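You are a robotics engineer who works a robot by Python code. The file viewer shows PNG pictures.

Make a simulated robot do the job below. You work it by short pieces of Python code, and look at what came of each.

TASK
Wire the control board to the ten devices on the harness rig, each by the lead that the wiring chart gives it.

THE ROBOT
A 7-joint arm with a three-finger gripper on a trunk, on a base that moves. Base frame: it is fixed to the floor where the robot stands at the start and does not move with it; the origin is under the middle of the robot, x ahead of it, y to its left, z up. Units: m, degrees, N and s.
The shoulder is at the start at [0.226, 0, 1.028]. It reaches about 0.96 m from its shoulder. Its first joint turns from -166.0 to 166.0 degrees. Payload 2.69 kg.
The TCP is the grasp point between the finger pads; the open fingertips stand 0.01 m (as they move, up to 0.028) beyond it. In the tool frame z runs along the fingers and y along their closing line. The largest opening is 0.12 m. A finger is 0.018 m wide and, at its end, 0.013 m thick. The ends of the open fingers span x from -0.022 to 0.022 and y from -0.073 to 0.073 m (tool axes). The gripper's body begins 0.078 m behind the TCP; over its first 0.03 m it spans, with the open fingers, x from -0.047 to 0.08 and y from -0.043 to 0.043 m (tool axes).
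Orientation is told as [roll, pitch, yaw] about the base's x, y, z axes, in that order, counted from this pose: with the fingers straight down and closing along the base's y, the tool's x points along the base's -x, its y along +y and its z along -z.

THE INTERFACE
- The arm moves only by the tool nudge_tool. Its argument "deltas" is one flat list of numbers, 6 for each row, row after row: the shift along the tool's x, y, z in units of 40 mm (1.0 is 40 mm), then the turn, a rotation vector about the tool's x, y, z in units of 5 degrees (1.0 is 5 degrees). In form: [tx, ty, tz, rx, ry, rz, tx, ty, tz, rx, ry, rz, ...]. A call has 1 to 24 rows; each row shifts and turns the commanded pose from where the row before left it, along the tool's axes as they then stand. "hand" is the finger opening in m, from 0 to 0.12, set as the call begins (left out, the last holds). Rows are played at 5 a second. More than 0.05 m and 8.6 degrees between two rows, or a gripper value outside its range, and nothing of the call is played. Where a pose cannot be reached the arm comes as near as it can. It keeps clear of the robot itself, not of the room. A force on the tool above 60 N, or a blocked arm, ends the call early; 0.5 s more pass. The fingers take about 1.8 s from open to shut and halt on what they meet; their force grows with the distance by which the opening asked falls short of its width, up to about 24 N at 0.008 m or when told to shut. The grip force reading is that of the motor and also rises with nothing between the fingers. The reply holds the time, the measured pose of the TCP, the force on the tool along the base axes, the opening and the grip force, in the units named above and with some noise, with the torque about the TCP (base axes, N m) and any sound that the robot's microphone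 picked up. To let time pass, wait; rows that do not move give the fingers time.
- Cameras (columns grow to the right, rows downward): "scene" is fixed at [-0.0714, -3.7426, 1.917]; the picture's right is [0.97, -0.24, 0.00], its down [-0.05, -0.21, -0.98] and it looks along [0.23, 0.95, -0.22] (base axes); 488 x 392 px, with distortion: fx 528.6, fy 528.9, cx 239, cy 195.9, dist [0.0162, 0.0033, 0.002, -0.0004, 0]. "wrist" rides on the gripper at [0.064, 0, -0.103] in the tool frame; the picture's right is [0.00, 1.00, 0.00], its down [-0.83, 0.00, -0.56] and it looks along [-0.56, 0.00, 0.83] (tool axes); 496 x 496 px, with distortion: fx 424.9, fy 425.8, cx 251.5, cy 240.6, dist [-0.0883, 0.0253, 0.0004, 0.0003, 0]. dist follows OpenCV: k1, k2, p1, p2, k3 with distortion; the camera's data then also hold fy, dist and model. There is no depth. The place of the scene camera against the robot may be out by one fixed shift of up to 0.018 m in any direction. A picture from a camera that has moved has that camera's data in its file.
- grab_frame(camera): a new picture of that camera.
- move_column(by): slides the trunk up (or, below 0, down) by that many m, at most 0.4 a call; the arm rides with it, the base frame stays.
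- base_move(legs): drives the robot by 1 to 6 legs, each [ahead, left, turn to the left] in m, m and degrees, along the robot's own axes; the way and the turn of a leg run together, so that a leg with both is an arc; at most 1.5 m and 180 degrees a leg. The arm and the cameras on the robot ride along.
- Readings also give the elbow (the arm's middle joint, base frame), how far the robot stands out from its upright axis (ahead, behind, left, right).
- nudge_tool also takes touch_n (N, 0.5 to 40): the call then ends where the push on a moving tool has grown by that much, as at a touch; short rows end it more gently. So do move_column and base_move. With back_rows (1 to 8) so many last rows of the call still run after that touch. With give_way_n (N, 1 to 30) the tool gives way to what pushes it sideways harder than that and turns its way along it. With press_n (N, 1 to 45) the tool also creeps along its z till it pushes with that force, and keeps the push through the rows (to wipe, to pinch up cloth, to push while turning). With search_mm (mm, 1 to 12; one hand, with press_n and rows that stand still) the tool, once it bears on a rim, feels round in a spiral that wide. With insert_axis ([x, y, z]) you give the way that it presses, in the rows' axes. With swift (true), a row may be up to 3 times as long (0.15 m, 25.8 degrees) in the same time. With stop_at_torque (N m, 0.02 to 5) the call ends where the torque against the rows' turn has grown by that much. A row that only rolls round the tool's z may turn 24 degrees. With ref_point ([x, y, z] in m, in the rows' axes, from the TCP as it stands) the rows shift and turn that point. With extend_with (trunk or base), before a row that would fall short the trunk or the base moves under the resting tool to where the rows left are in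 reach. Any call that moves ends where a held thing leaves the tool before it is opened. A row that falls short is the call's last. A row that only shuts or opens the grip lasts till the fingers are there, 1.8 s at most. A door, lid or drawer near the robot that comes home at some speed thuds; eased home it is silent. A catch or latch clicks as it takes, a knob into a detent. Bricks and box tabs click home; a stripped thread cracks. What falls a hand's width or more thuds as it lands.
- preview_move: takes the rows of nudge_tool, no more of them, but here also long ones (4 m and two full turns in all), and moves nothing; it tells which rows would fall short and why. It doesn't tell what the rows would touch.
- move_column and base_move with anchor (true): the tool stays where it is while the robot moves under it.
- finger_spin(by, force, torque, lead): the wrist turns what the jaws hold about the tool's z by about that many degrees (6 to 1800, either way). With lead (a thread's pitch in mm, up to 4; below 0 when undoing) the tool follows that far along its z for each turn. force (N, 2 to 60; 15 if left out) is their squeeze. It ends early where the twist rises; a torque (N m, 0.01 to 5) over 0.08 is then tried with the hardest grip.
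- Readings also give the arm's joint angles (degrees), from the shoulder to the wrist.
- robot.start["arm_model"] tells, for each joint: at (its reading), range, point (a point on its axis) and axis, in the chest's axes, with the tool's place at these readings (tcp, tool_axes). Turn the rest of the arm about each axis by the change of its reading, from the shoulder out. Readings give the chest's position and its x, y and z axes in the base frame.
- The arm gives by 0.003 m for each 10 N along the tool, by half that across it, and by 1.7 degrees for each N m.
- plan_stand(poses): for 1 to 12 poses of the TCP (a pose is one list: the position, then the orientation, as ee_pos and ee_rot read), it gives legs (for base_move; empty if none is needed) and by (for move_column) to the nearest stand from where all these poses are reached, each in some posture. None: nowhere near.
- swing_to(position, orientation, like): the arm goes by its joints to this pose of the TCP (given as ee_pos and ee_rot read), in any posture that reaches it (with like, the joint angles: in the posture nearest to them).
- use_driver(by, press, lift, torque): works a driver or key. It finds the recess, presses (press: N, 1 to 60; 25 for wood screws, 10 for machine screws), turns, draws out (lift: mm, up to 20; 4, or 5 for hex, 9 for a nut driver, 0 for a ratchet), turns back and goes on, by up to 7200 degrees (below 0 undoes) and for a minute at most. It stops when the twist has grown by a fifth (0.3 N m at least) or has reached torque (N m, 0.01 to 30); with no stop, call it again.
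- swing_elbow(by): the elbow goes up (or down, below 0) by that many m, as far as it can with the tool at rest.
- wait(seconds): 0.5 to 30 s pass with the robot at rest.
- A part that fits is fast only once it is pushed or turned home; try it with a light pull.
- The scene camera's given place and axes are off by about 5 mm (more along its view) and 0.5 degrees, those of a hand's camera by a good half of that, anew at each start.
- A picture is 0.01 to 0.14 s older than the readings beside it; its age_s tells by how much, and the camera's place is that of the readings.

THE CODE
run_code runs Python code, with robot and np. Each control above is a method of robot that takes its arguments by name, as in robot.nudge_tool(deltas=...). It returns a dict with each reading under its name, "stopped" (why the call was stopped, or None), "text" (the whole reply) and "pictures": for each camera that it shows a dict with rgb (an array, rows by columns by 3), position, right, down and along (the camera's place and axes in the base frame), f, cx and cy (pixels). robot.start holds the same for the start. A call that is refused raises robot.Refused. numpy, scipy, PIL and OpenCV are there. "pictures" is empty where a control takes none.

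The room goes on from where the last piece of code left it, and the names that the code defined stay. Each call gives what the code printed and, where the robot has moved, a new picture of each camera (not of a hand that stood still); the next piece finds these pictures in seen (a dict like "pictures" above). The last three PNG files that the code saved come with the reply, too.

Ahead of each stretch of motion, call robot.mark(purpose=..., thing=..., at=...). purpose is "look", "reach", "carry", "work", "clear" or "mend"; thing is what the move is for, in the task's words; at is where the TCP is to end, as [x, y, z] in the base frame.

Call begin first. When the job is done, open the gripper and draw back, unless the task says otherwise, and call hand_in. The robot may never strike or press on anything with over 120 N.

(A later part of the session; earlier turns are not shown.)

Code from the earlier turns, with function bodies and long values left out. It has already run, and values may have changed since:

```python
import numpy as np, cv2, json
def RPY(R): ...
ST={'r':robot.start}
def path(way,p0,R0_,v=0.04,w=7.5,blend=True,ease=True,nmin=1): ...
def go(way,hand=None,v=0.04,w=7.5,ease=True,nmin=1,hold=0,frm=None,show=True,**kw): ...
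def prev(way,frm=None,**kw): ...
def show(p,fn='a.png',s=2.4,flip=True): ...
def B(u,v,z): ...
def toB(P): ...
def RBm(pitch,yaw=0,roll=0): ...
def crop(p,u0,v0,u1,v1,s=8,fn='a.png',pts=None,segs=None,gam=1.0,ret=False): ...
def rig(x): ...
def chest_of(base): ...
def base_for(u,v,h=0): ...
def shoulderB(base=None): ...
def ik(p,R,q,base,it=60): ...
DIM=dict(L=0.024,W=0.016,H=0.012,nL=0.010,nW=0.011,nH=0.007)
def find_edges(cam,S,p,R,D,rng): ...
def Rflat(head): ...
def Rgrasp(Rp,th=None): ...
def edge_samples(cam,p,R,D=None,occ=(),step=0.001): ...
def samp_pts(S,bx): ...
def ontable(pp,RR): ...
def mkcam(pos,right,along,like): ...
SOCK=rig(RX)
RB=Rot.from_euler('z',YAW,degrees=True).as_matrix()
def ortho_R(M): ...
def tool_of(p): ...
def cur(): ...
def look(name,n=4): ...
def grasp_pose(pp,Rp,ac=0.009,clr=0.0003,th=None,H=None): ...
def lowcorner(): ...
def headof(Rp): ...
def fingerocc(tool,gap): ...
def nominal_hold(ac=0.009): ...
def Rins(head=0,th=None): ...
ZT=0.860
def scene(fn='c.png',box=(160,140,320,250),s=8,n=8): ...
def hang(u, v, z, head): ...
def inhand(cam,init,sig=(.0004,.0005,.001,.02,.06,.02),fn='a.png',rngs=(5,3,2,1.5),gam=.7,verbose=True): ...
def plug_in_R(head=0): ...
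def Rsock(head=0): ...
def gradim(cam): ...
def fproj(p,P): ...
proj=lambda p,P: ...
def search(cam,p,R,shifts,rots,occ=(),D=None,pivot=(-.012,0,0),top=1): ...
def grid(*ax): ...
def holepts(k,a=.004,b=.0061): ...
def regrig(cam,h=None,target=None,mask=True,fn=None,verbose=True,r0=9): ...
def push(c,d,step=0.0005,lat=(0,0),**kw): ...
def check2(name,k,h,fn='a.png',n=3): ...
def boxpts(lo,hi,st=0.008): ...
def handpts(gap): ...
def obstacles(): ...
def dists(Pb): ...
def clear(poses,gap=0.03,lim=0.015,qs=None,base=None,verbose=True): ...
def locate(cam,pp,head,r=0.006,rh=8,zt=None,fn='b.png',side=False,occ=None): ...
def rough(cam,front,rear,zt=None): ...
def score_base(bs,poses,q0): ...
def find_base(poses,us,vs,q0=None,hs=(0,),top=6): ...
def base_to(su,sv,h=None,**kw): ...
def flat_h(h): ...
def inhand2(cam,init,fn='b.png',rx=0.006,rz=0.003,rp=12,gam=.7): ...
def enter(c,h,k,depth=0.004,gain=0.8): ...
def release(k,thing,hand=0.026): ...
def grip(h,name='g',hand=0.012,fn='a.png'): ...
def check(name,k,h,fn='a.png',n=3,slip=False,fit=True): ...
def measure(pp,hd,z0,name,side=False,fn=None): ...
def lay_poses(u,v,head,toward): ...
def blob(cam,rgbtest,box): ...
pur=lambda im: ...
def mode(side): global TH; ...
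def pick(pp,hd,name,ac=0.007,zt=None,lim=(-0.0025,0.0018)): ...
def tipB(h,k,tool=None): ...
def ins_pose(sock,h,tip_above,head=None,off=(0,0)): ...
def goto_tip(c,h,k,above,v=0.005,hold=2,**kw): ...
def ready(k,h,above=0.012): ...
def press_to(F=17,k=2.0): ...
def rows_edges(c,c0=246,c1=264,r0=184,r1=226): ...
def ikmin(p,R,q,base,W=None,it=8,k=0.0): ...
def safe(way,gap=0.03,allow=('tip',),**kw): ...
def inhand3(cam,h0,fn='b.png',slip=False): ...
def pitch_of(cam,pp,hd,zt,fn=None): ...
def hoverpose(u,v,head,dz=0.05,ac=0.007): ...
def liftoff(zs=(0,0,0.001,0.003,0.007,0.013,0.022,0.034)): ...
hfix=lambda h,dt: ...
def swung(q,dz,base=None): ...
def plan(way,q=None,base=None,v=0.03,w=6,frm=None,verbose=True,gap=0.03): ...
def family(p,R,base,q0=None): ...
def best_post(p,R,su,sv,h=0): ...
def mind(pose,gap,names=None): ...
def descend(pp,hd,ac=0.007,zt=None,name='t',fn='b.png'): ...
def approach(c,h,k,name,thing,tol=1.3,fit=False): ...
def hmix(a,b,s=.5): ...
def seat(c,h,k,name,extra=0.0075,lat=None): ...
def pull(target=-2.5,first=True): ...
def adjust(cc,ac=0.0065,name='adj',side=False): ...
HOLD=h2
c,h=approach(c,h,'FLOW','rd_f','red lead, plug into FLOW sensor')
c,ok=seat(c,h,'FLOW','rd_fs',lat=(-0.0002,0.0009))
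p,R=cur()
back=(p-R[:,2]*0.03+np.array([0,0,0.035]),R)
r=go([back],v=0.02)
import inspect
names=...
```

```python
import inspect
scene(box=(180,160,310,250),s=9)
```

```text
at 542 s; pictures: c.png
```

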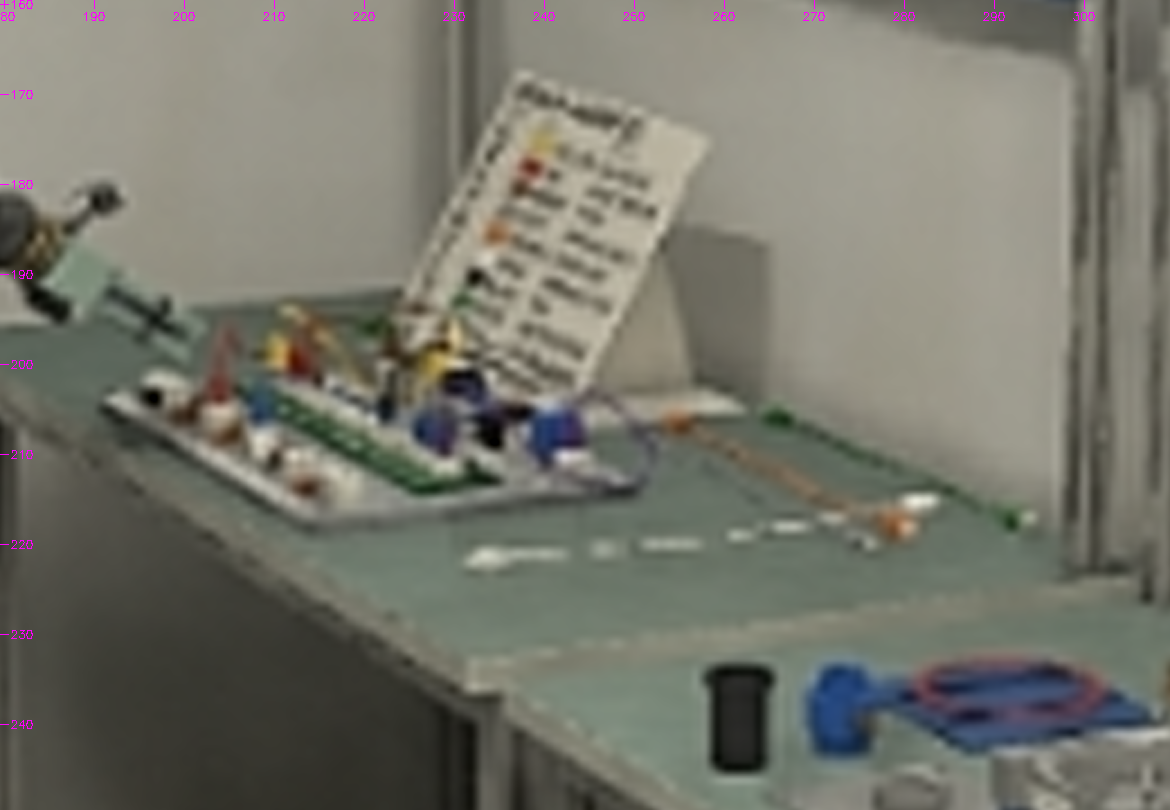

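```python
mode(False);TH=33
print(toB(cur()[0]),shoulderB())
hv=hoverpose(0.249,-0.689,-95,0.05)
print(toB(hv[0]),RPY(hv[1]))
for su,sv in [(-0.42,-0.66),(-0.44,-0.62),(-0.42,-0.60),(-0.40,-0.56),(-0.42,-0.52)]:
    s,q,el=best_post(*hv,su,sv);print(su,sv,round(s,1),None if q is None else q.round(0),None if el is None else el.round(2))
w1=[(B(-0.12,-0.14,1.06),RBm(50,183)),(B(-0.05,-0.36,1.12),RBm(30,205))]
print(safe(w1,gap=0.03));q1=ST['qplan'].copy()
su,sv=-0.42,-0.60
d=np.array([su,sv])-shoulderB()[:2]
frm=(w1[-1][0]+RB@[d[0],d[1],0],w1[-1][1]);print(toB(frm[0]))
w2=[(B(0.19,-0.65,1.03),RBm(-5,245)),hv]
plan(w2,q=q1,base=base_for(su,sv,0),frm=frm)
```

```text
[-0.163  -0.1151  0.9779] [-0.5294 -0.3948  1.028 ]
[ 0.2512 -0.6644  0.9455] [ -0.     -33.     -83.4792]
-0.42 -0.66 22.0 [-30. 102.  96.  39.  45.  93. -96.] [-0.1  -0.52  1.1 ]
-0.44 -0.62 21.0 [-20. 102. 102.  27.  41.  94. -94.] [-0.1  -0.53  1.1 ]
-0.42 -0.6 24.3 [ -27.  100.   89.   44.   52.   90. -104.] [-0.09 -0.47  1.09]
-0.4 -0.56 25 [ -29.   97.   82.   54.   58.   88. -113.] [-0.07 -0.42  1.08]
-0.42 -0.52 25 [ -21.   97.   82.   45.   59.   89. -112.] [-0.07 -0.42  1.08]
plan: err 0.000 margin 0 elbow z 0.96 elbow by body z 1.24 [-67. 124.  64. 109.  78.  93. -76.] rows 13 near {('body', 'elbow'): (0, np.float64(1.24))}
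NOT SAFE every row is in reach {('body', 'elbow'): (0, np.float64(1.24))}
False
[ 0.0594 -0.5652  1.12  ]
plan: err 0.000 margin 0 elbow z 1.08 elbow by body z 1.24 [ -27.   98.   85.   44.   56.   92. -105.] rows 16 near {('body', 'elbow'): (0, np.float64(1.24))}
at 542 s; pictures: scene, wrist
```

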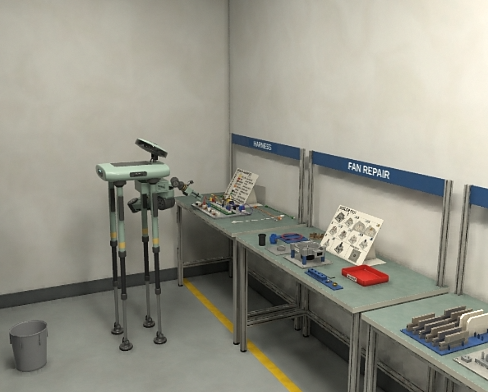

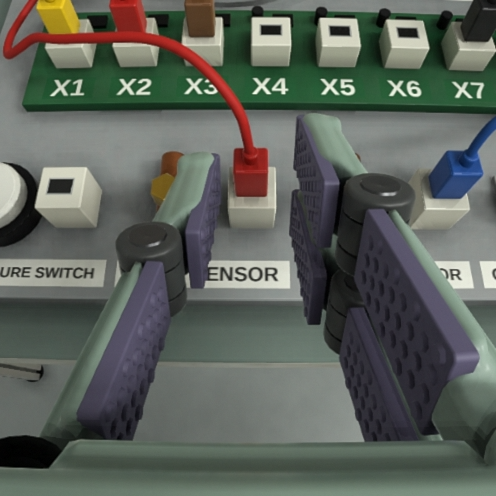

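```python
for su,sv in [(-0.42,-0.60),(-0.42,-0.56)]:
  for a,ra in [((-0.08,-0.14,1.07),(45,180)),((-0.03,-0.2,1.08),(40,185))]:
    w1=[(B(-0.155,-0.117,1.03),RBm(53,180)),(B(*a),RBm(*ra))]
    plan(w1);q1=ST['qplan'].copy()
    d=np.array([su,sv])-shoulderB()[:2]
    frm=(w1[-1][0]+RB@[d[0],d[1],0],w1[-1][1]);print(toB(frm[0]))
    w2=[(B(0.16,-0.52,1.07),RBm(25,205)),(B(0.23,-0.65,1.01),RBm(-10,248)),hv]
    plan(w2,q=q1,base=base_for(su,sv,0),frm=frm);print()
```

```text
plan: err 0.000 margin 13 elbow z 0.96 elbow by body z 1.08 [-99.  95.  60. 117.  87.  72. -23.] rows 6 near {}
[ 0.0294 -0.3452  1.07  ]
plan: err 0.000 margin 6 elbow z 1.08 elbow by body z 1.20 [ -27.   97.   82.   44.   58.   92. -106.] rows 23 near {('body', 'elbow'): (0, np.float64(1.2))}

plan: err 0.000 margin 12 elbow z 0.95 elbow by body z 1.13 [-87. 105.  63. 113.  89.  76. -38.] rows 9 near {}
[ 0.0794 -0.4052  1.08  ]
plan: err 0.000 margin 6 elbow z 1.08 elbow by body z 1.19 [ -27.   97.   82.   44.   59.   93. -106.] rows 20 near {('body', 'elbow'): (0, np.float64(1.19))}

plan: err 0.000 margin 13 elbow z 0.96 elbow by body z 1.08 [-99.  95.  60. 117.  87.  72. -23.] rows 6 near {}
[ 0.0294 -0.3052  1.07  ]
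plan: err 0.000 margin 4 elbow z 1.08 elbow by body z 1.20 [ -25.   97.   83.   45.   58.   90. -109.] rows 24 near {('body', 'elbow'): (0, np.float64(1.2))}

plan: err 0.000 margin 12 elbow z 0.95 elbow by body z 1.13 [-87. 105.  63. 113.  89.  76. -38.] rows 9 near {}
[ 0.0794 -0.3652  1.08  ]
plan: err 0.000 margin 5 elbow z 1.08 elbow by body z 1.19 [ -25.   97.   82.   45.   59.   90. -109.] rows 21 near {('body', 'elbow'): (0, np.float64(1.19))}
at 542 s; pictures: none, as the robot has not moved
```

```python
def score_way(way,q,base,frm,v=0.04,w=8):
    q=np.array(q,float);ps=path(way,*frm,v,w);cB=toB(chest_of(base)[0]);hi=0;mm=999;err=0;q2m=0
    for p,R in ps:
        q1,e,el,m=ikmin(p,R,q,base,it=5)
        if e>0.002: q1,e,el,m=ik(p,R,q,base,it=14)
        q=q1;mm=min(mm,m);err=max(err,e);q2m=max(q2m,q[1])
        if el[0]-cB[0]<0.27: hi=max(hi,el[2])
    return hi,mm,err,q2m,q,len(ps)
w1=[(B(-0.155,-0.117,1.03),RBm(53,180)),(B(-0.04,-0.14,1.07),RBm(45,180))]
plan(w1);q1=ST['qplan'].copy()
out=[]
for su,sv in [(-0.42,-0.60),(-0.44,-0.62)]:
    d=np.array([su,sv])-shoulderB()[:2]
    frm=(w1[-1][0]+RB@[d[0],d[1],0],w1[-1][1])
    for u1,v1,z1 in [(0.2,-0.45,1.06),(0.25,-0.45,1.05),(0.25,-0.55,1.04)]:
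        for r1 in [(35,190),(20,200),(10,215),(35,215)]:
            w2=[(B(u1,v1,z1),RBm(*r1)),(B(0.25,-0.65,1.0),RBm(-15,250)),hv]
            s=score_way(w2,q1,base_for(su,sv,0),frm);out.append((s[0],s[1],s[2],s[3],su,sv,(u1,v1,z1),r1,s[4].round(0),s[5]))
for o in sorted(out,key=lambda x:x[0])[:12]: print(np.round(o[:4],3),o[4:])
```

```text
plan: err 0.000 margin 12 elbow z 0.95 elbow by body z 1.09 [-94.  97.  62. 112.  90.  71. -23.] rows 8 near {}
[  1.13    0.      0.069 108.713] (-0.44, -0.62, (0.25, -0.45, 1.05), (35, 190), array([ -8.,  99.,  77.,   2.,  70., 104., -86.]), 20)
[  1.135   8.037   0.    109.526] (-0.42, -0.6, (0.25, -0.45, 1.05), (35, 190), array([ -27.,   94.,   75.,   44.,   65.,   95., -107.]), 19)
[  1.142   6.656   0.016 109.417] (-0.44, -0.62, (0.25, -0.55, 1.04), (35, 190), array([-20.,  96.,  76.,  27.,  67.,  99., -98.]), 21)
[  1.143   0.      0.035 110.293] (-0.44, -0.62, (0.2, -0.45, 1.06), (35, 190), array([ -8.,  99.,  80.,   2.,  66., 104., -86.]), 18)
[  1.144   7.676   0.    111.52 ] (-0.42, -0.6, (0.25, -0.45, 1.05), (20, 200), array([ -27.,   95.,   77.,   44.,   64.,   94., -107.]), 17)
[  1.146   8.149   0.    110.391] (-0.42, -0.6, (0.25, -0.55, 1.04), (35, 190), array([ -27.,   94.,   75.,   44.,   65.,   95., -107.]), 21)
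[  1.147   8.829   0.    111.198] (-0.42, -0.6, (0.2, -0.45, 1.06), (35, 190), array([ -27.,   95.,   78.,   44.,   63.,   94., -106.]), 18)
[  1.151   0.      0.056 110.678] (-0.44, -0.62, (0.25, -0.45, 1.05), (20, 200), array([ -8.,  99.,  79.,   2.,  68., 104., -86.]), 18)
[  1.152   6.461   0.017 111.685] (-0.44, -0.62, (0.25, -0.55, 1.04), (20, 200), array([-20.,  96.,  77.,  27.,  65.,  99., -98.]), 19)
[  1.153   0.      0.055 111.463] (-0.44, -0.62, (0.25, -0.45, 1.05), (35, 215), array([ -8.,  99.,  75.,   2.,  71., 104., -86.]), 18)
[  1.153   6.505   0.017 112.445] (-0.44, -0.62, (0.2, -0.45, 1.06), (20, 200), array([-20.,  97.,  78.,  27.,  64.,  98., -98.]), 16)
[  1.154   8.025   0.    112.55 ] (-0.42, -0.6, (0.25, -0.55, 1.04), (20, 200), array([ -27.,   95.,   78.,   44.,   63.,   94., -106.]), 19)
at 542 s; pictures: none, as the robot has not moved
```

```python
robot.mark(purpose='reach',thing='grey lead',at=list(hv[0]))
w1=[(B(-0.155,-0.117,1.03),RBm(53,180)),(B(-0.04,-0.14,1.07),RBm(45,180))]
if safe(w1):
    r=go(w1,hand=0.03)
    if not r['stopped']:
        base_to(-0.42,-0.60)
        w2=[(B(0.21,-0.48,1.055),RBm(32,192)),(B(0.25,-0.65,1.0),RBm(-15,250)),hv]
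        if safe(w2):
            r=go(w2,hold=1)
            cam=look('gr0',3);show(cam,flip=False)
```

```text
plan: err 0.000 margin 12 elbow z 0.95 elbow by body z 1.09 [-94.  97.  62. 112.  90.  71. -23.] rows 8 near {}
t 543.2 p [0.7559, 0.4293, 1.0689] r [0.0, 44.8, -168.4] F [-0.2, 0.2, 0.1] gap 0.03 gf 0.2 q [-93.0, 97.0, 61.7, 112.2, 89.7, 71.7, -24.1] stop None ["joints allow a turn about the tool's z of: [190.0, -140.0]", 'stops so far: 1']
t 545.5 p [0.9005, 0.2542, 1.0695] r [-0.2, 45.1, -168.6] F [0.0, 0.1, 0.7] gap 0.03 gf 0.0 q [-93.1, 97.0, 61.7, 112.3, 89.9, 71.6, -24.0] stop None ['stops so far: 1']
shoulder [-0.424  -0.5934  1.028 ]
plan: err 0.000 margin 8 elbow z 1.07 elbow by body z 1.15 [ -25.   95.   77.   42.   64.   95. -106.] rows 24 near {}
t 549.8 p [1.1417, -0.0231, 0.9452] r [-0.2, -33.0, -83.3] F [-0.4, 0.1, 0.5] gap 0.03 gf 0.2 q [-25.9, 93.9, 73.6, 43.1, 67.0, 95.4, -107.5] stop None ["joints allow a turn about the tool's z of: [280.0, -70.0]", 'stops so far: 1']
at 550 s; pictures: scene, wrist, a.png
```

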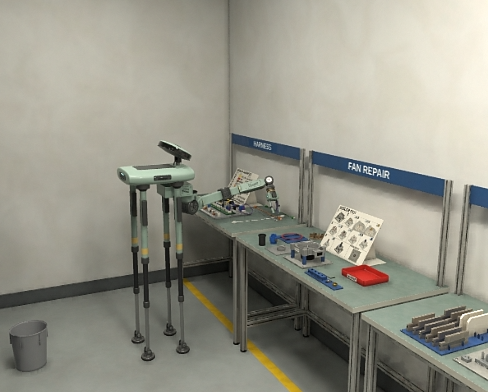

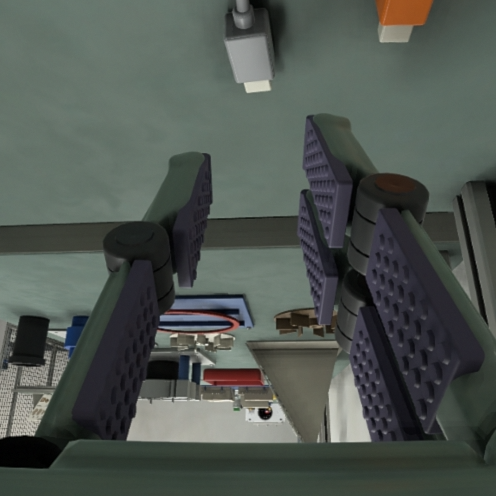

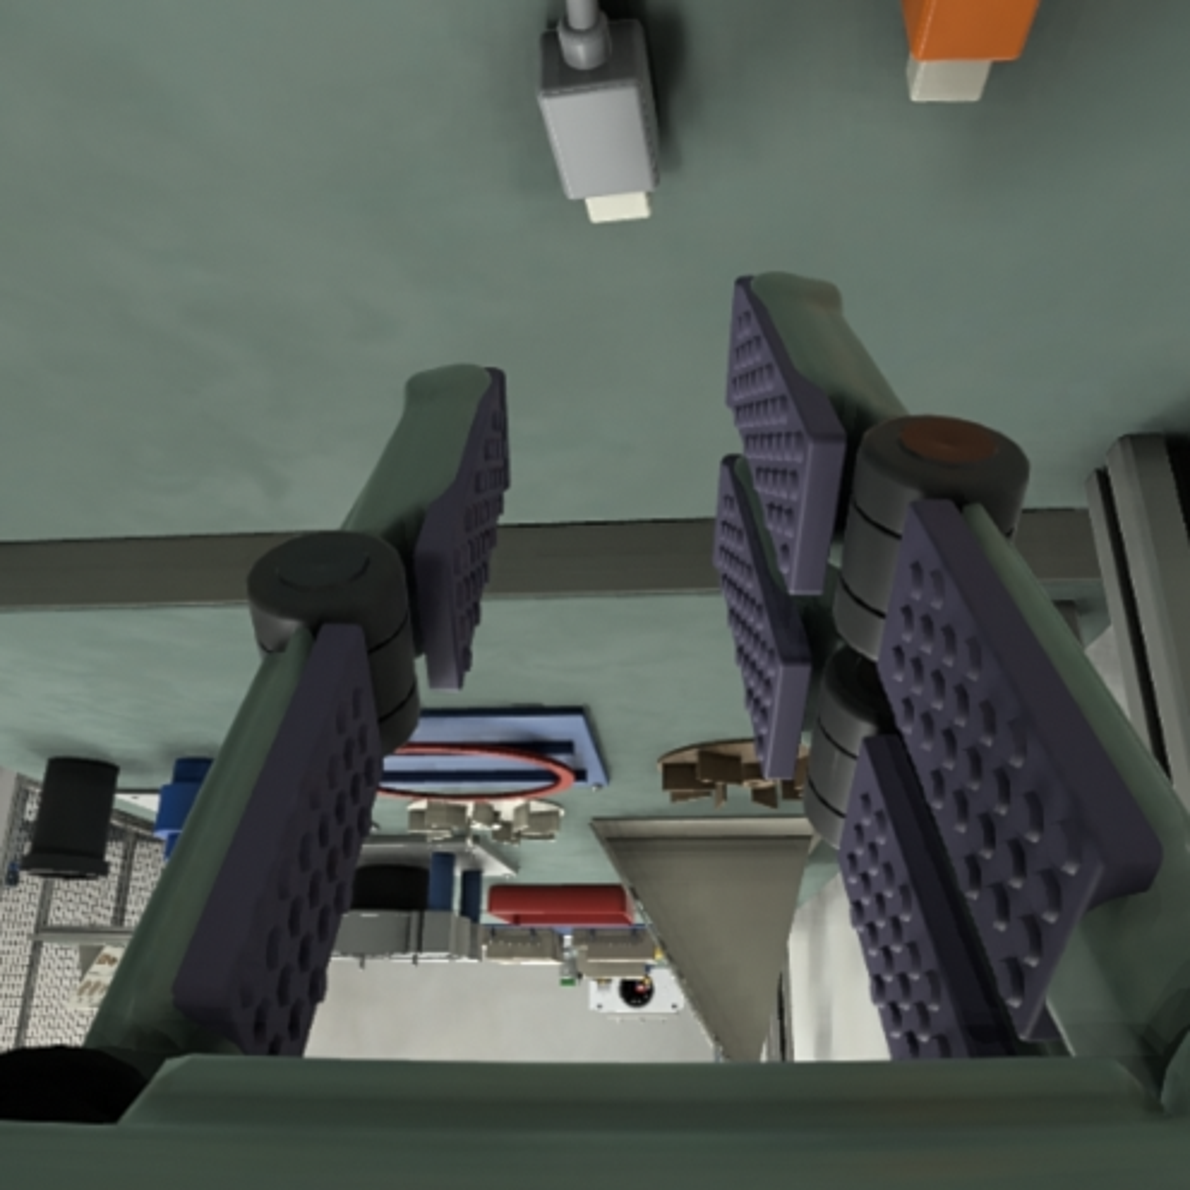

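```python
pp,hd=rough(cam,(255,81),(246,38));print(toB(pp),hd)
pp,hd=locate(cam,pp,hd,r=0.006,rh=10)
crop(cam,205,0,300,105,10,'a.png',gam=0.8)
```

```text
[ 0.2493 -0.6895  0.871 ] -85.48635075266003
search score 0.547 [-1.4834  0.2538  0.    ] (0, 0, np.float64(-2.5))
fit n 123 rms 0.42 d [-0.15  0.17  0.01] [0.  0.  1.8] sd [0.13 0.05 0.1 ] [0.1 0.1 0.3] {}
plug at [ 0.2495 -0.6878  0.8665] heading -86.2
at 550 s; pictures: b.png, a.png
```

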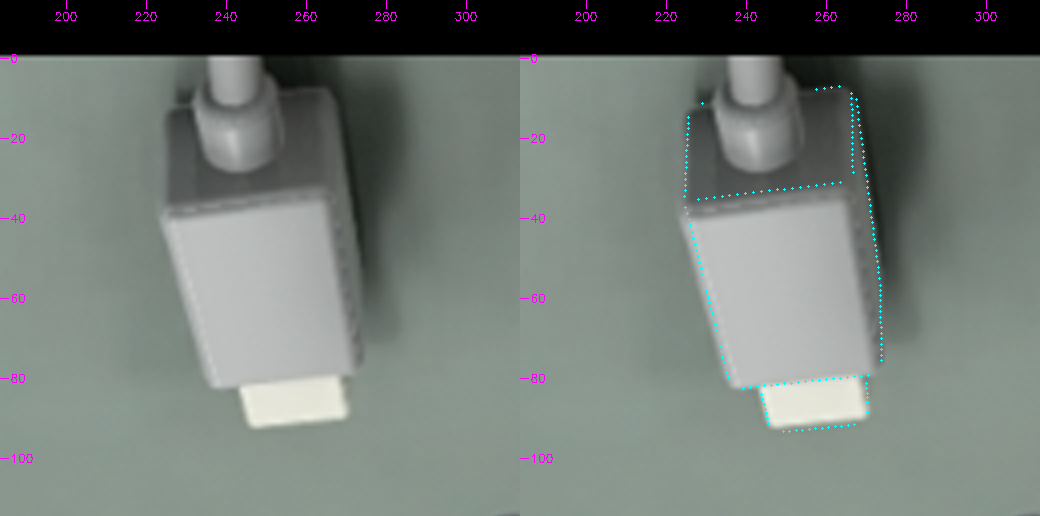

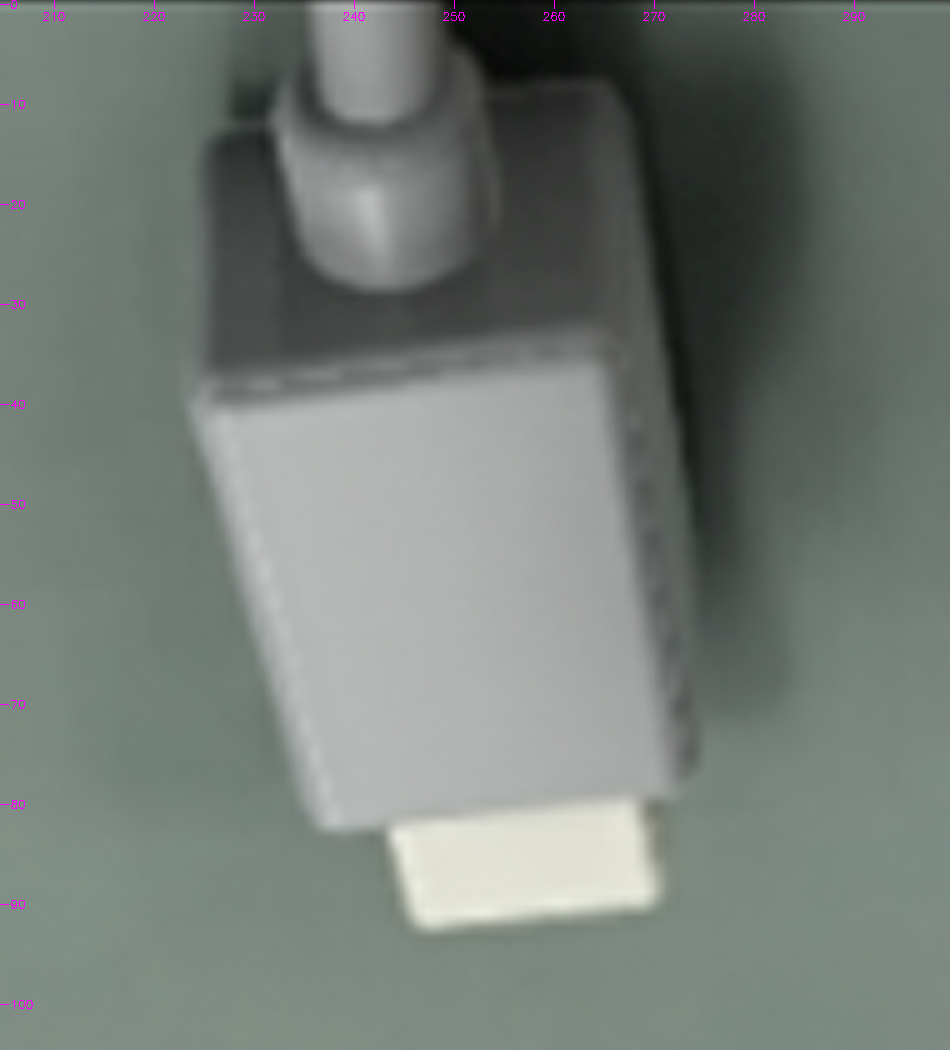

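```python
try: print(pitch_of(cam,pp,hd,ZT))
except Exception as e: print(e)
G,Rt=grasp_pose(pp,Rflat(hd),ac=0.0071,clr=0)
robot.mark(purpose='reach',thing='grey lead',at=list(G))
print(prev([(G,Rt)]))
HOLD=pick(pp,hd,'gr',ac=0.0071,lim=(-0.0013,0.0008))
```

```text
search score 0.564 [-0.7  -0.01  0.  ] (0, np.float64(2.0), 0)
fit n 122 rms 0.36 d [0.02 0.04 0.11] [ 0.1  0.4 -0.1] sd [0.14 0.05 0.13] [0.2 0.4 0.3] {}
tail up 2.4
(array([ 1.1453, -0.0445,  0.8666]), array([[ 0.2623,  0.9649,  0.0101],
       [-0.9641,  0.2625, -0.0402],
       [-0.0414,  0.0008,  0.9991]]), np.float64(2.3722402006243186))
every row is in reach
t 553.5 p [1.1386, -0.0212, 0.8962] r [-0.1, -33.1, -75.1] F [0.0, -1.0, 0.9] gap 0.03 gf 0.0 q [-33.0, 88.9, 75.7, 56.7, 69.6, 85.9, -118.2] stop stopped in row 16: the force on the tool changed by as much as was asked; the commanded pose now lies on the row's line, as far along as the tool got ["joints allow a turn about the tool's z of: [290.0, -60.0]", 'stops so far: 1', "stopped in row 16: the force on the tool changed by as much as was asked; the commanded pose now lies on the row's line, as far along as the tool got"]
corner [ 0.2629 -0.6582  0.8601]
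search score 0.433 [-1.   0.2  0. ] (0, 0, np.float64(-1.0))
fit n 108 rms 0.41 d [-0.13 -0.1  -0.01] [ 0.   0.  -0.5] sd [0.21 0.05 0.1 ] [0.1 0.1 0.3] {}
plug at [ 0.2492 -0.6867  0.8663] heading -87.7
finger corner a,lat,h [7.3 0.1 7.4]
t 554.7 p [1.1387, -0.0208, 0.8962] r [-0.1, -33.1, -75.1] F [-0.5, -0.1, 0.4] gap 0.0162 gf 9.0 q [-33.0, 88.9, 75.7, 56.6, 69.6, 85.9, -118.1] stop None ['mean force: [0.27, -0.15, 0.13]', "joints allow a turn about the tool's z of: [290.0, -60.0]", 'stops so far: 1']
search score 0.453 [0.  0.  0.9] (0, np.float64(4.5), 0)
in hand [-4.41  0.   37.89] tip [-12.19   0.    43.85] turn [ 0.   4.4 -0. ] finger corner a,h [7.3 6.2] W 15.82
at 555 s; pictures: scene, wrist, b.png, a.png
```

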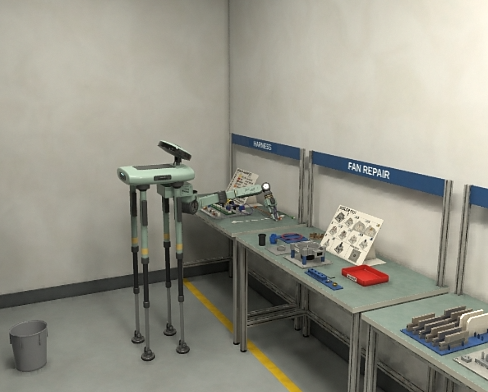

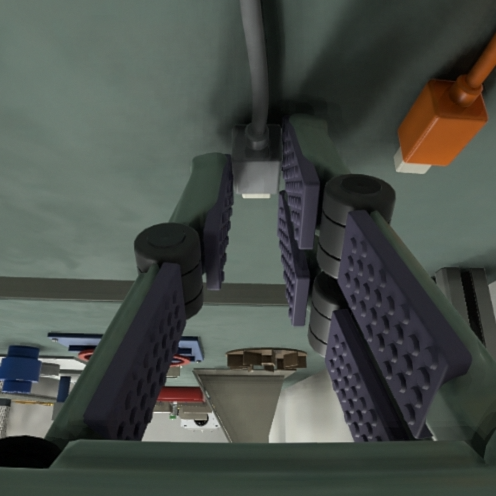

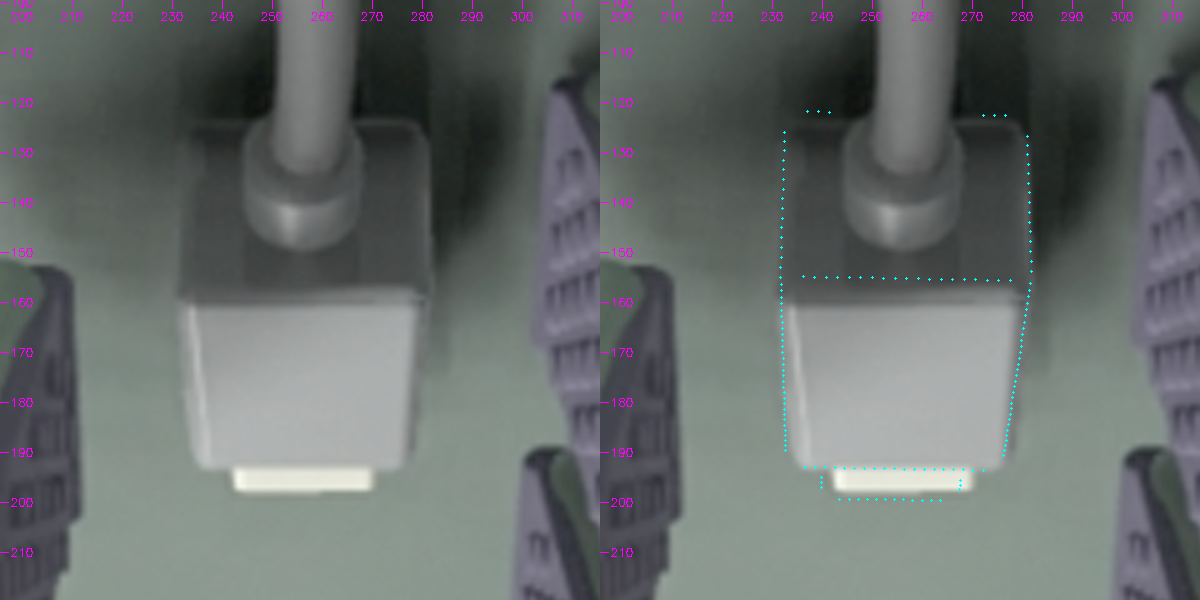

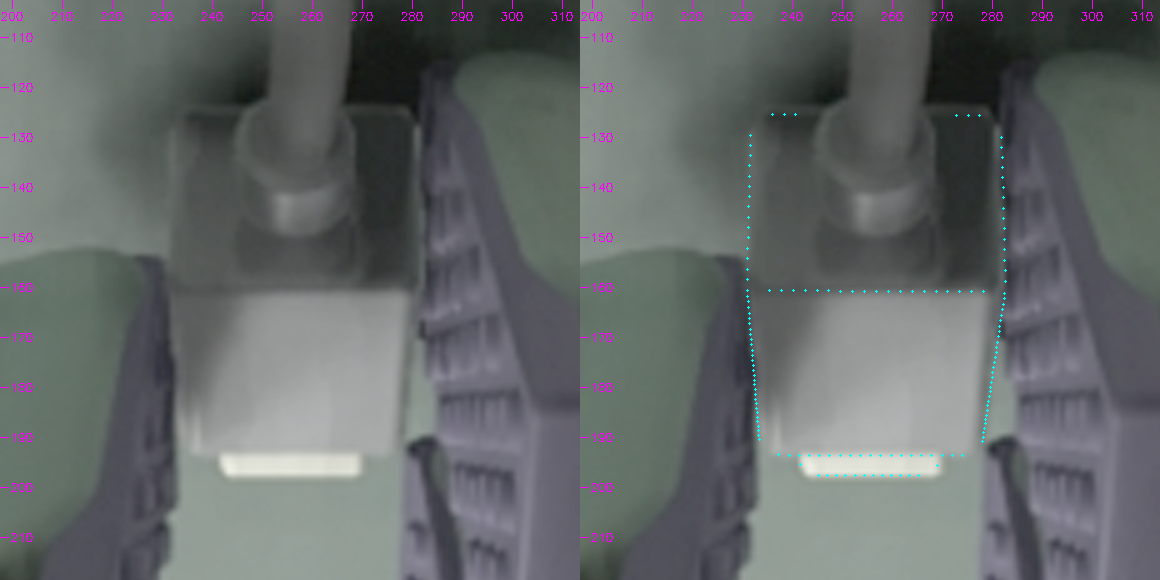

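```python
ST['head']=0
robot.mark(purpose='carry',thing='grey lead to X4',at=list(ins_pose('X4',HOLD,0.012)[0]))
liftoff()
h2=inhand3(look('grl',3),HOLD)
TH=34
print(RPY(ins_pose('X4',h2,0.012)[1]),mind(ins_pose('X4',h2,-DIM['nL']),0.016))
q0=ST['r']['joint angles'];base=ST['r']['robot x, y, heading']
for w in ([(B(0.25,-0.60,1.08),RBm(-5,250)),(B(0.20,-0.45,1.24),RBm(35,205)),(B(0.14,-0.34,1.385),Rins(0))],
          [(B(0.25,-0.60,1.08),RBm(0,245)),(B(0.22,-0.45,1.22),RBm(45,195)),(B(0.14,-0.34,1.385),Rins(0))]):
    plan(w,gap=0.016);print(prev(w))
```

```text
t 556.8 p [1.1375, -0.0212, 0.9305] r [-0.1, -33.1, -75.1] F [0.8, -0.2, -0.6] gap 0.0162 gf 9.0 q [-32.1, 91.9, 74.5, 54.7, 68.1, 88.3, -118.7] stop None ["joints allow a turn about the tool's z of: [290.0, -50.0]", 'stops so far: 1']
search score 0.514 [0.   0.   0.15] (0, np.float64(0.0), 0)
in hand [-4.38  0.02 37.88] tip [-12.18   0.02  43.8 ] turn [-0.   4.2 -0. ] finger corner a,h [7.4 6.3] W 15.80
[  -0.0151   52.8014 -168.4963] {'socket X3': ('tip', 9.3), 'plug X3': ('tip', 13.0), 'socket X4': ('tip', 1.1), 'socket X5': ('tip', 9.1), 'plug FLOW': ('back', 13.6)}
plan: err 0.017 margin 0 elbow z 1.06 elbow by body z 1.24 [-67. 121.  47.  59.  86.  85.  -7.] rows 24 near {('body', 'elbow'): (0, np.float64(1.24))}
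would fall short: row 5 (row 5: the arm is stretched; short by 0.01 m and 2.0 degrees; another posture of the arm reaches the last pose; with extend_with the robot looks for a place from which the rows are in reach)
plan: err 0.207 margin 0 elbow z 1.06 elbow by body z 0.00 [-33. 124. -14.   2. 161.  87.  25.] rows 27 near {}
every row is in reach
at 557 s; pictures: scene, wrist, b.png
```

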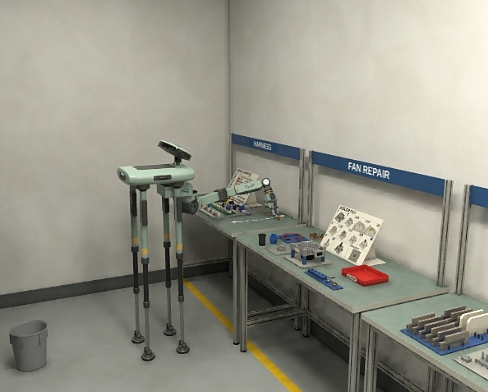

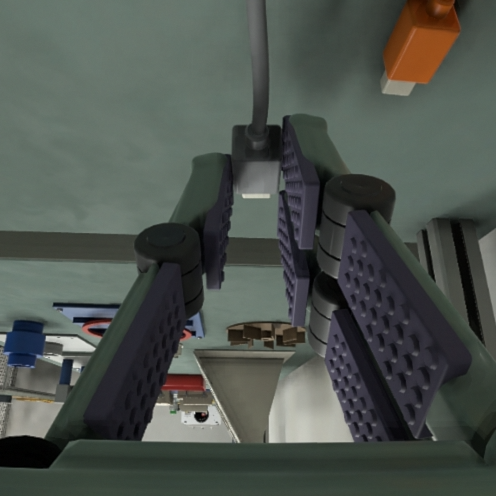

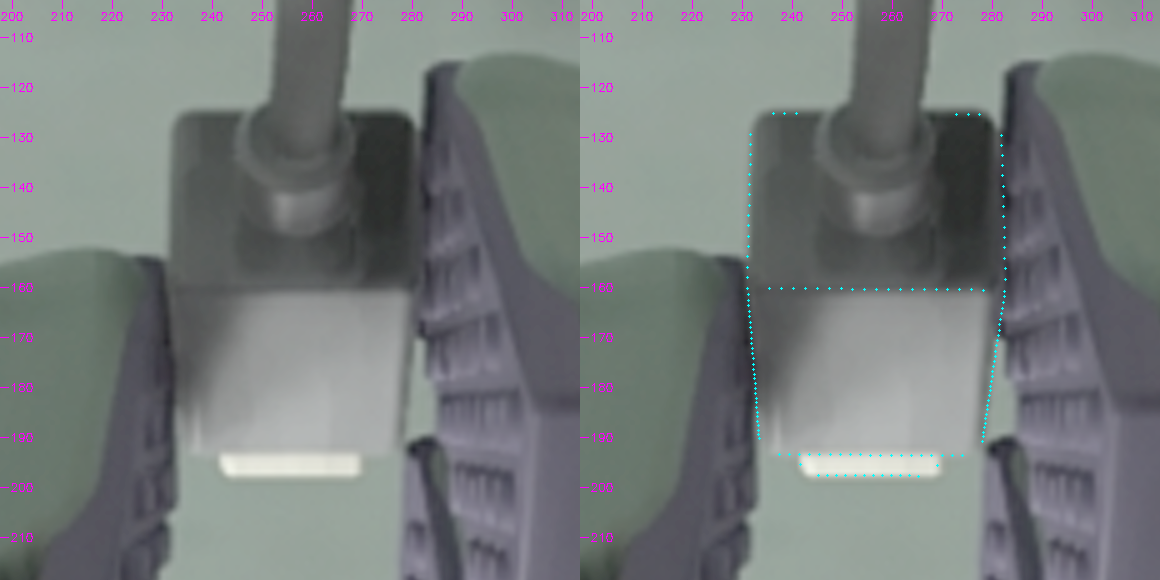

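```python
HOLD=hmix(HOLD,h2,.6)
out=[];frm=cur()
for a,ra in [((0.22,-0.60,1.05),(5,238)),((0.19,-0.60,1.07),(0,245)),((0.23,-0.58,1.05),(15,225))]:
  for b,rb in [((0.19,-0.45,1.2),(48,190)),((0.17,-0.45,1.2),(56,180)),((0.20,-0.50,1.15),(50,190))]:
    for c_ in [(0.14,-0.34,1.385),(0.12,-0.36,1.385),(0.15,-0.40,1.385)]:
        w=[(B(*a),RBm(*ra)),(B(*b),RBm(*rb)),(B(*c_),Rins(0))]
        s=score_way(w,q0,base,frm,v=0.03,w=6);out.append((s[0],s[1],s[2],s[3],a,ra,b,rb,c_,s[4].round(0),s[5]))
for o in sorted(out,key=lambda x:(x[2]>0.001,x[0]))[:14]: print(np.round(o[:4],3),o[4:])
```

```text
[  1.234   3.021   0.    120.979] ((0.19, -0.6, 1.07), (0, 245), (0.19, -0.45, 1.2), (48, 190), (0.12, -0.36, 1.385), array([-70., 121.,  45.,  65.,  85.,  85., -11.]), 28)
[  1.235   2.918   0.    121.082] ((0.19, -0.6, 1.07), (0, 245), (0.17, -0.45, 1.2), (56, 180), (0.12, -0.36, 1.385), array([-70., 121.,  46.,  65.,  85.,  85., -11.]), 30)
[  1.236   2.7     0.    121.3  ] ((0.19, -0.6, 1.07), (0, 245), (0.2, -0.5, 1.15), (50, 190), (0.12, -0.36, 1.385), array([-71., 121.,  46.,  65.,  84.,  85., -11.]), 31)
[  1.236   2.474   0.    121.526] ((0.19, -0.6, 1.07), (0, 245), (0.19, -0.45, 1.2), (48, 190), (0.14, -0.34, 1.385), array([-67., 122.,  48.,  59.,  86.,  84.,  -7.]), 28)
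[  1.237   2.426   0.    121.574] ((0.19, -0.6, 1.07), (0, 245), (0.17, -0.45, 1.2), (56, 180), (0.14, -0.34, 1.385), array([-67., 122.,  48.,  59.,  85.,  84.,  -7.]), 30)
[  1.237   2.517   0.    121.483] ((0.22, -0.6, 1.05), (5, 238), (0.19, -0.45, 1.2), (48, 190), (0.12, -0.36, 1.385), array([-71., 121.,  46.,  65.,  84.,  84., -11.]), 28)
[  1.237   2.363   0.    121.637] ((0.23, -0.58, 1.05), (15, 225), (0.19, -0.45, 1.2), (48, 190), (0.12, -0.36, 1.385), array([-71., 122.,  46.,  65.,  84.,  84., -11.]), 28)
[  1.238   2.333   0.    121.667] ((0.22, -0.6, 1.05), (5, 238), (0.17, -0.45, 1.2), (56, 180), (0.12, -0.36, 1.385), array([-71., 122.,  46.,  65.,  83.,  84., -11.]), 30)
[  1.238   2.155   0.    121.845] ((0.19, -0.6, 1.07), (0, 245), (0.2, -0.5, 1.15), (50, 190), (0.14, -0.34, 1.385), array([-67., 122.,  48.,  59.,  85.,  84.,  -7.]), 31)
[  1.238   2.245   0.    121.755] ((0.22, -0.6, 1.05), (5, 238), (0.2, -0.5, 1.15), (50, 190), (0.12, -0.36, 1.385), array([-71., 122.,  47.,  65.,  83.,  84., -11.]), 31)
[  1.238   2.012   0.    121.988] ((0.22, -0.6, 1.05), (5, 238), (0.19, -0.45, 1.2), (48, 190), (0.14, -0.34, 1.385), array([-68., 122.,  48.,  59.,  84.,  84.,  -7.]), 28)
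[  1.239   2.129   0.    121.871] ((0.23, -0.58, 1.05), (15, 225), (0.2, -0.5, 1.15), (50, 190), (0.12, -0.36, 1.385), array([-71., 122.,  47.,  65.,  83.,  84., -11.]), 30)
[  1.239   2.079   0.    121.921] ((0.23, -0.58, 1.05), (15, 225), (0.17, -0.45, 1.2), (56, 180), (0.12, -0.36, 1.385), array([-71., 122.,  47.,  65.,  83.,  84., -11.]), 30)
[  1.239   1.89    0.    122.11 ] ((0.22, -0.6, 1.05), (5, 238), (0.17, -0.45, 1.2), (56, 180), (0.14, -0.34, 1.385), array([-68., 122.,  49.,  59.,  84.,  83.,  -7.]), 30)
at 557 s; pictures: none, as the robot has not moved
```

```python
L=lay_poses(0.08,0.19,55,toB(SOCK['X4'])[:2])
wayC=[(L[0][0]+RB@[0,-.003,-.045],L[0][1]),(L[2][0]-[0,0,.01],L[2][1]),(B(0.0,-0.045,1.07),Rins(28)),ready('X4',HOLD)[0]]
for a in L+wayC: print(toB(a[0]))
def seq(qs,w,su,sv):
    s=score_way(w,qs,base,frm,v=0.03,w=6)
    d=np.array([su,sv])-shoulderB()[:2];f2=(w[-1][0]+RB@[d[0],d[1],0],w[-1][1]);b2=base_for(su,sv,0)
    s2=score_way([(B(0.05,0.10,1.33),Rins(40)),L[0]],s[4],b2,f2,v=0.03,w=6)
    s3=score_way(wayC,s2[4],b2,L[0],v=0.03,w=6)
    for x in (s,s2,s3): print('  ',np.round(x[:4],3),x[4].round(0))
for dz in (0,-0.06,-0.1):
    qs=q0 if dz==0 else swung(np.array(q0,float),dz)
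    if isinstance(qs,tuple): qs=qs[0]
    print('dz',dz,np.round(qs))
    for c_ in [(0.14,-0.36,1.385),(0.15,-0.48,1.385)]:
        w=[(B(0.19,-0.6,1.07),RBm(0,245)),(B(0.18,-0.48,1.2),RBm(48,190)),(B(*c_),Rins(0))]
        print(c_);seq(qs,w,-0.5,-0.22)
```

```text
[0.0324 0.122  1.235 ]
[0.0287 0.1075 1.2   ]
[0.0103 0.0348 1.16  ]
[0.0324 0.119  1.19  ]
[0.0103 0.0348 1.15  ]
[-0.    -0.045  1.07 ]
[-0.0275 -0.126   0.977 ]
dz 0 [ -32.   92.   74.   55.   68.   88. -119.]
(0.14, -0.36, 1.385)
   [  1.236   2.514   0.    121.486] [-67. 121.  47.  61.  86.  85. -10.]
   [  1.245   0.      0.    124.   ] [-76. 121.  68.  87. 112.  92. -67.]
   [  1.219   4.017   0.    119.983] [-89.  96.  74. 140. 118.  65. -60.]
(0.15, -0.48, 1.385)
   [  1.249   0.      0.    124.   ] [-60. 124.  48.  71.  91.  86. -25.]
   [  1.248   0.069   0.    123.931] [-76. 120.  67.  87. 113.  93. -66.]
   [  1.215   4.764   0.    119.236] [-89.  94.  74. 140. 118.  66. -60.]
dz -0.06 [ -26.   80.   48.   55.   94.  102. -121.]
(0.14, -0.36, 1.385)
   [  1.223   0.004   0.    118.564] [-63. 119.  42.  61.  93.  89. -10.]
   [  1.228   3.572   0.    120.428] [-74. 116.  64.  87. 118.  97. -65.]
   [  1.195   7.236   0.    115.141] [-87.  88.  71. 140. 119.  72. -56.]
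(0.15, -0.48, 1.385)
   [  0.      0.002   0.    121.462] [-57. 121.  45.  71.  96.  89. -25.]
   [  1.235   2.656   0.    121.344] [-73. 116.  63.  87. 118.  97. -64.]
   [  1.193   7.236   0.    114.835] [-87.  88.  71. 140. 120.  72. -56.]
dz -0.1 [ -13.   73.   17.   55.  124.  115. -116.]
(0.14, -0.36, 1.385)
   [  1.224   0.022   0.    118.675] [-63. 119.  42.  61.  93.  89. -10.]
   [  1.229   3.39    0.    120.61 ] [-74. 116.  64.  87. 118.  97. -65.]
   [  1.196   7.236   0.    115.402] [-87.  89.  71. 140. 119.  71. -57.]
(0.15, -0.48, 1.385)
   [  0.      0.023   0.    121.591] [-57. 122.  45.  71.  95.  89. -25.]
   [  1.235   2.525   0.    121.475] [-74. 116.  63.  87. 118.  97. -64.]
   [  1.195   7.236   0.    115.075] [-87.  88.  71. 140. 119.  72. -56.]
at 557 s; pictures: none, as the robot has not moved
```

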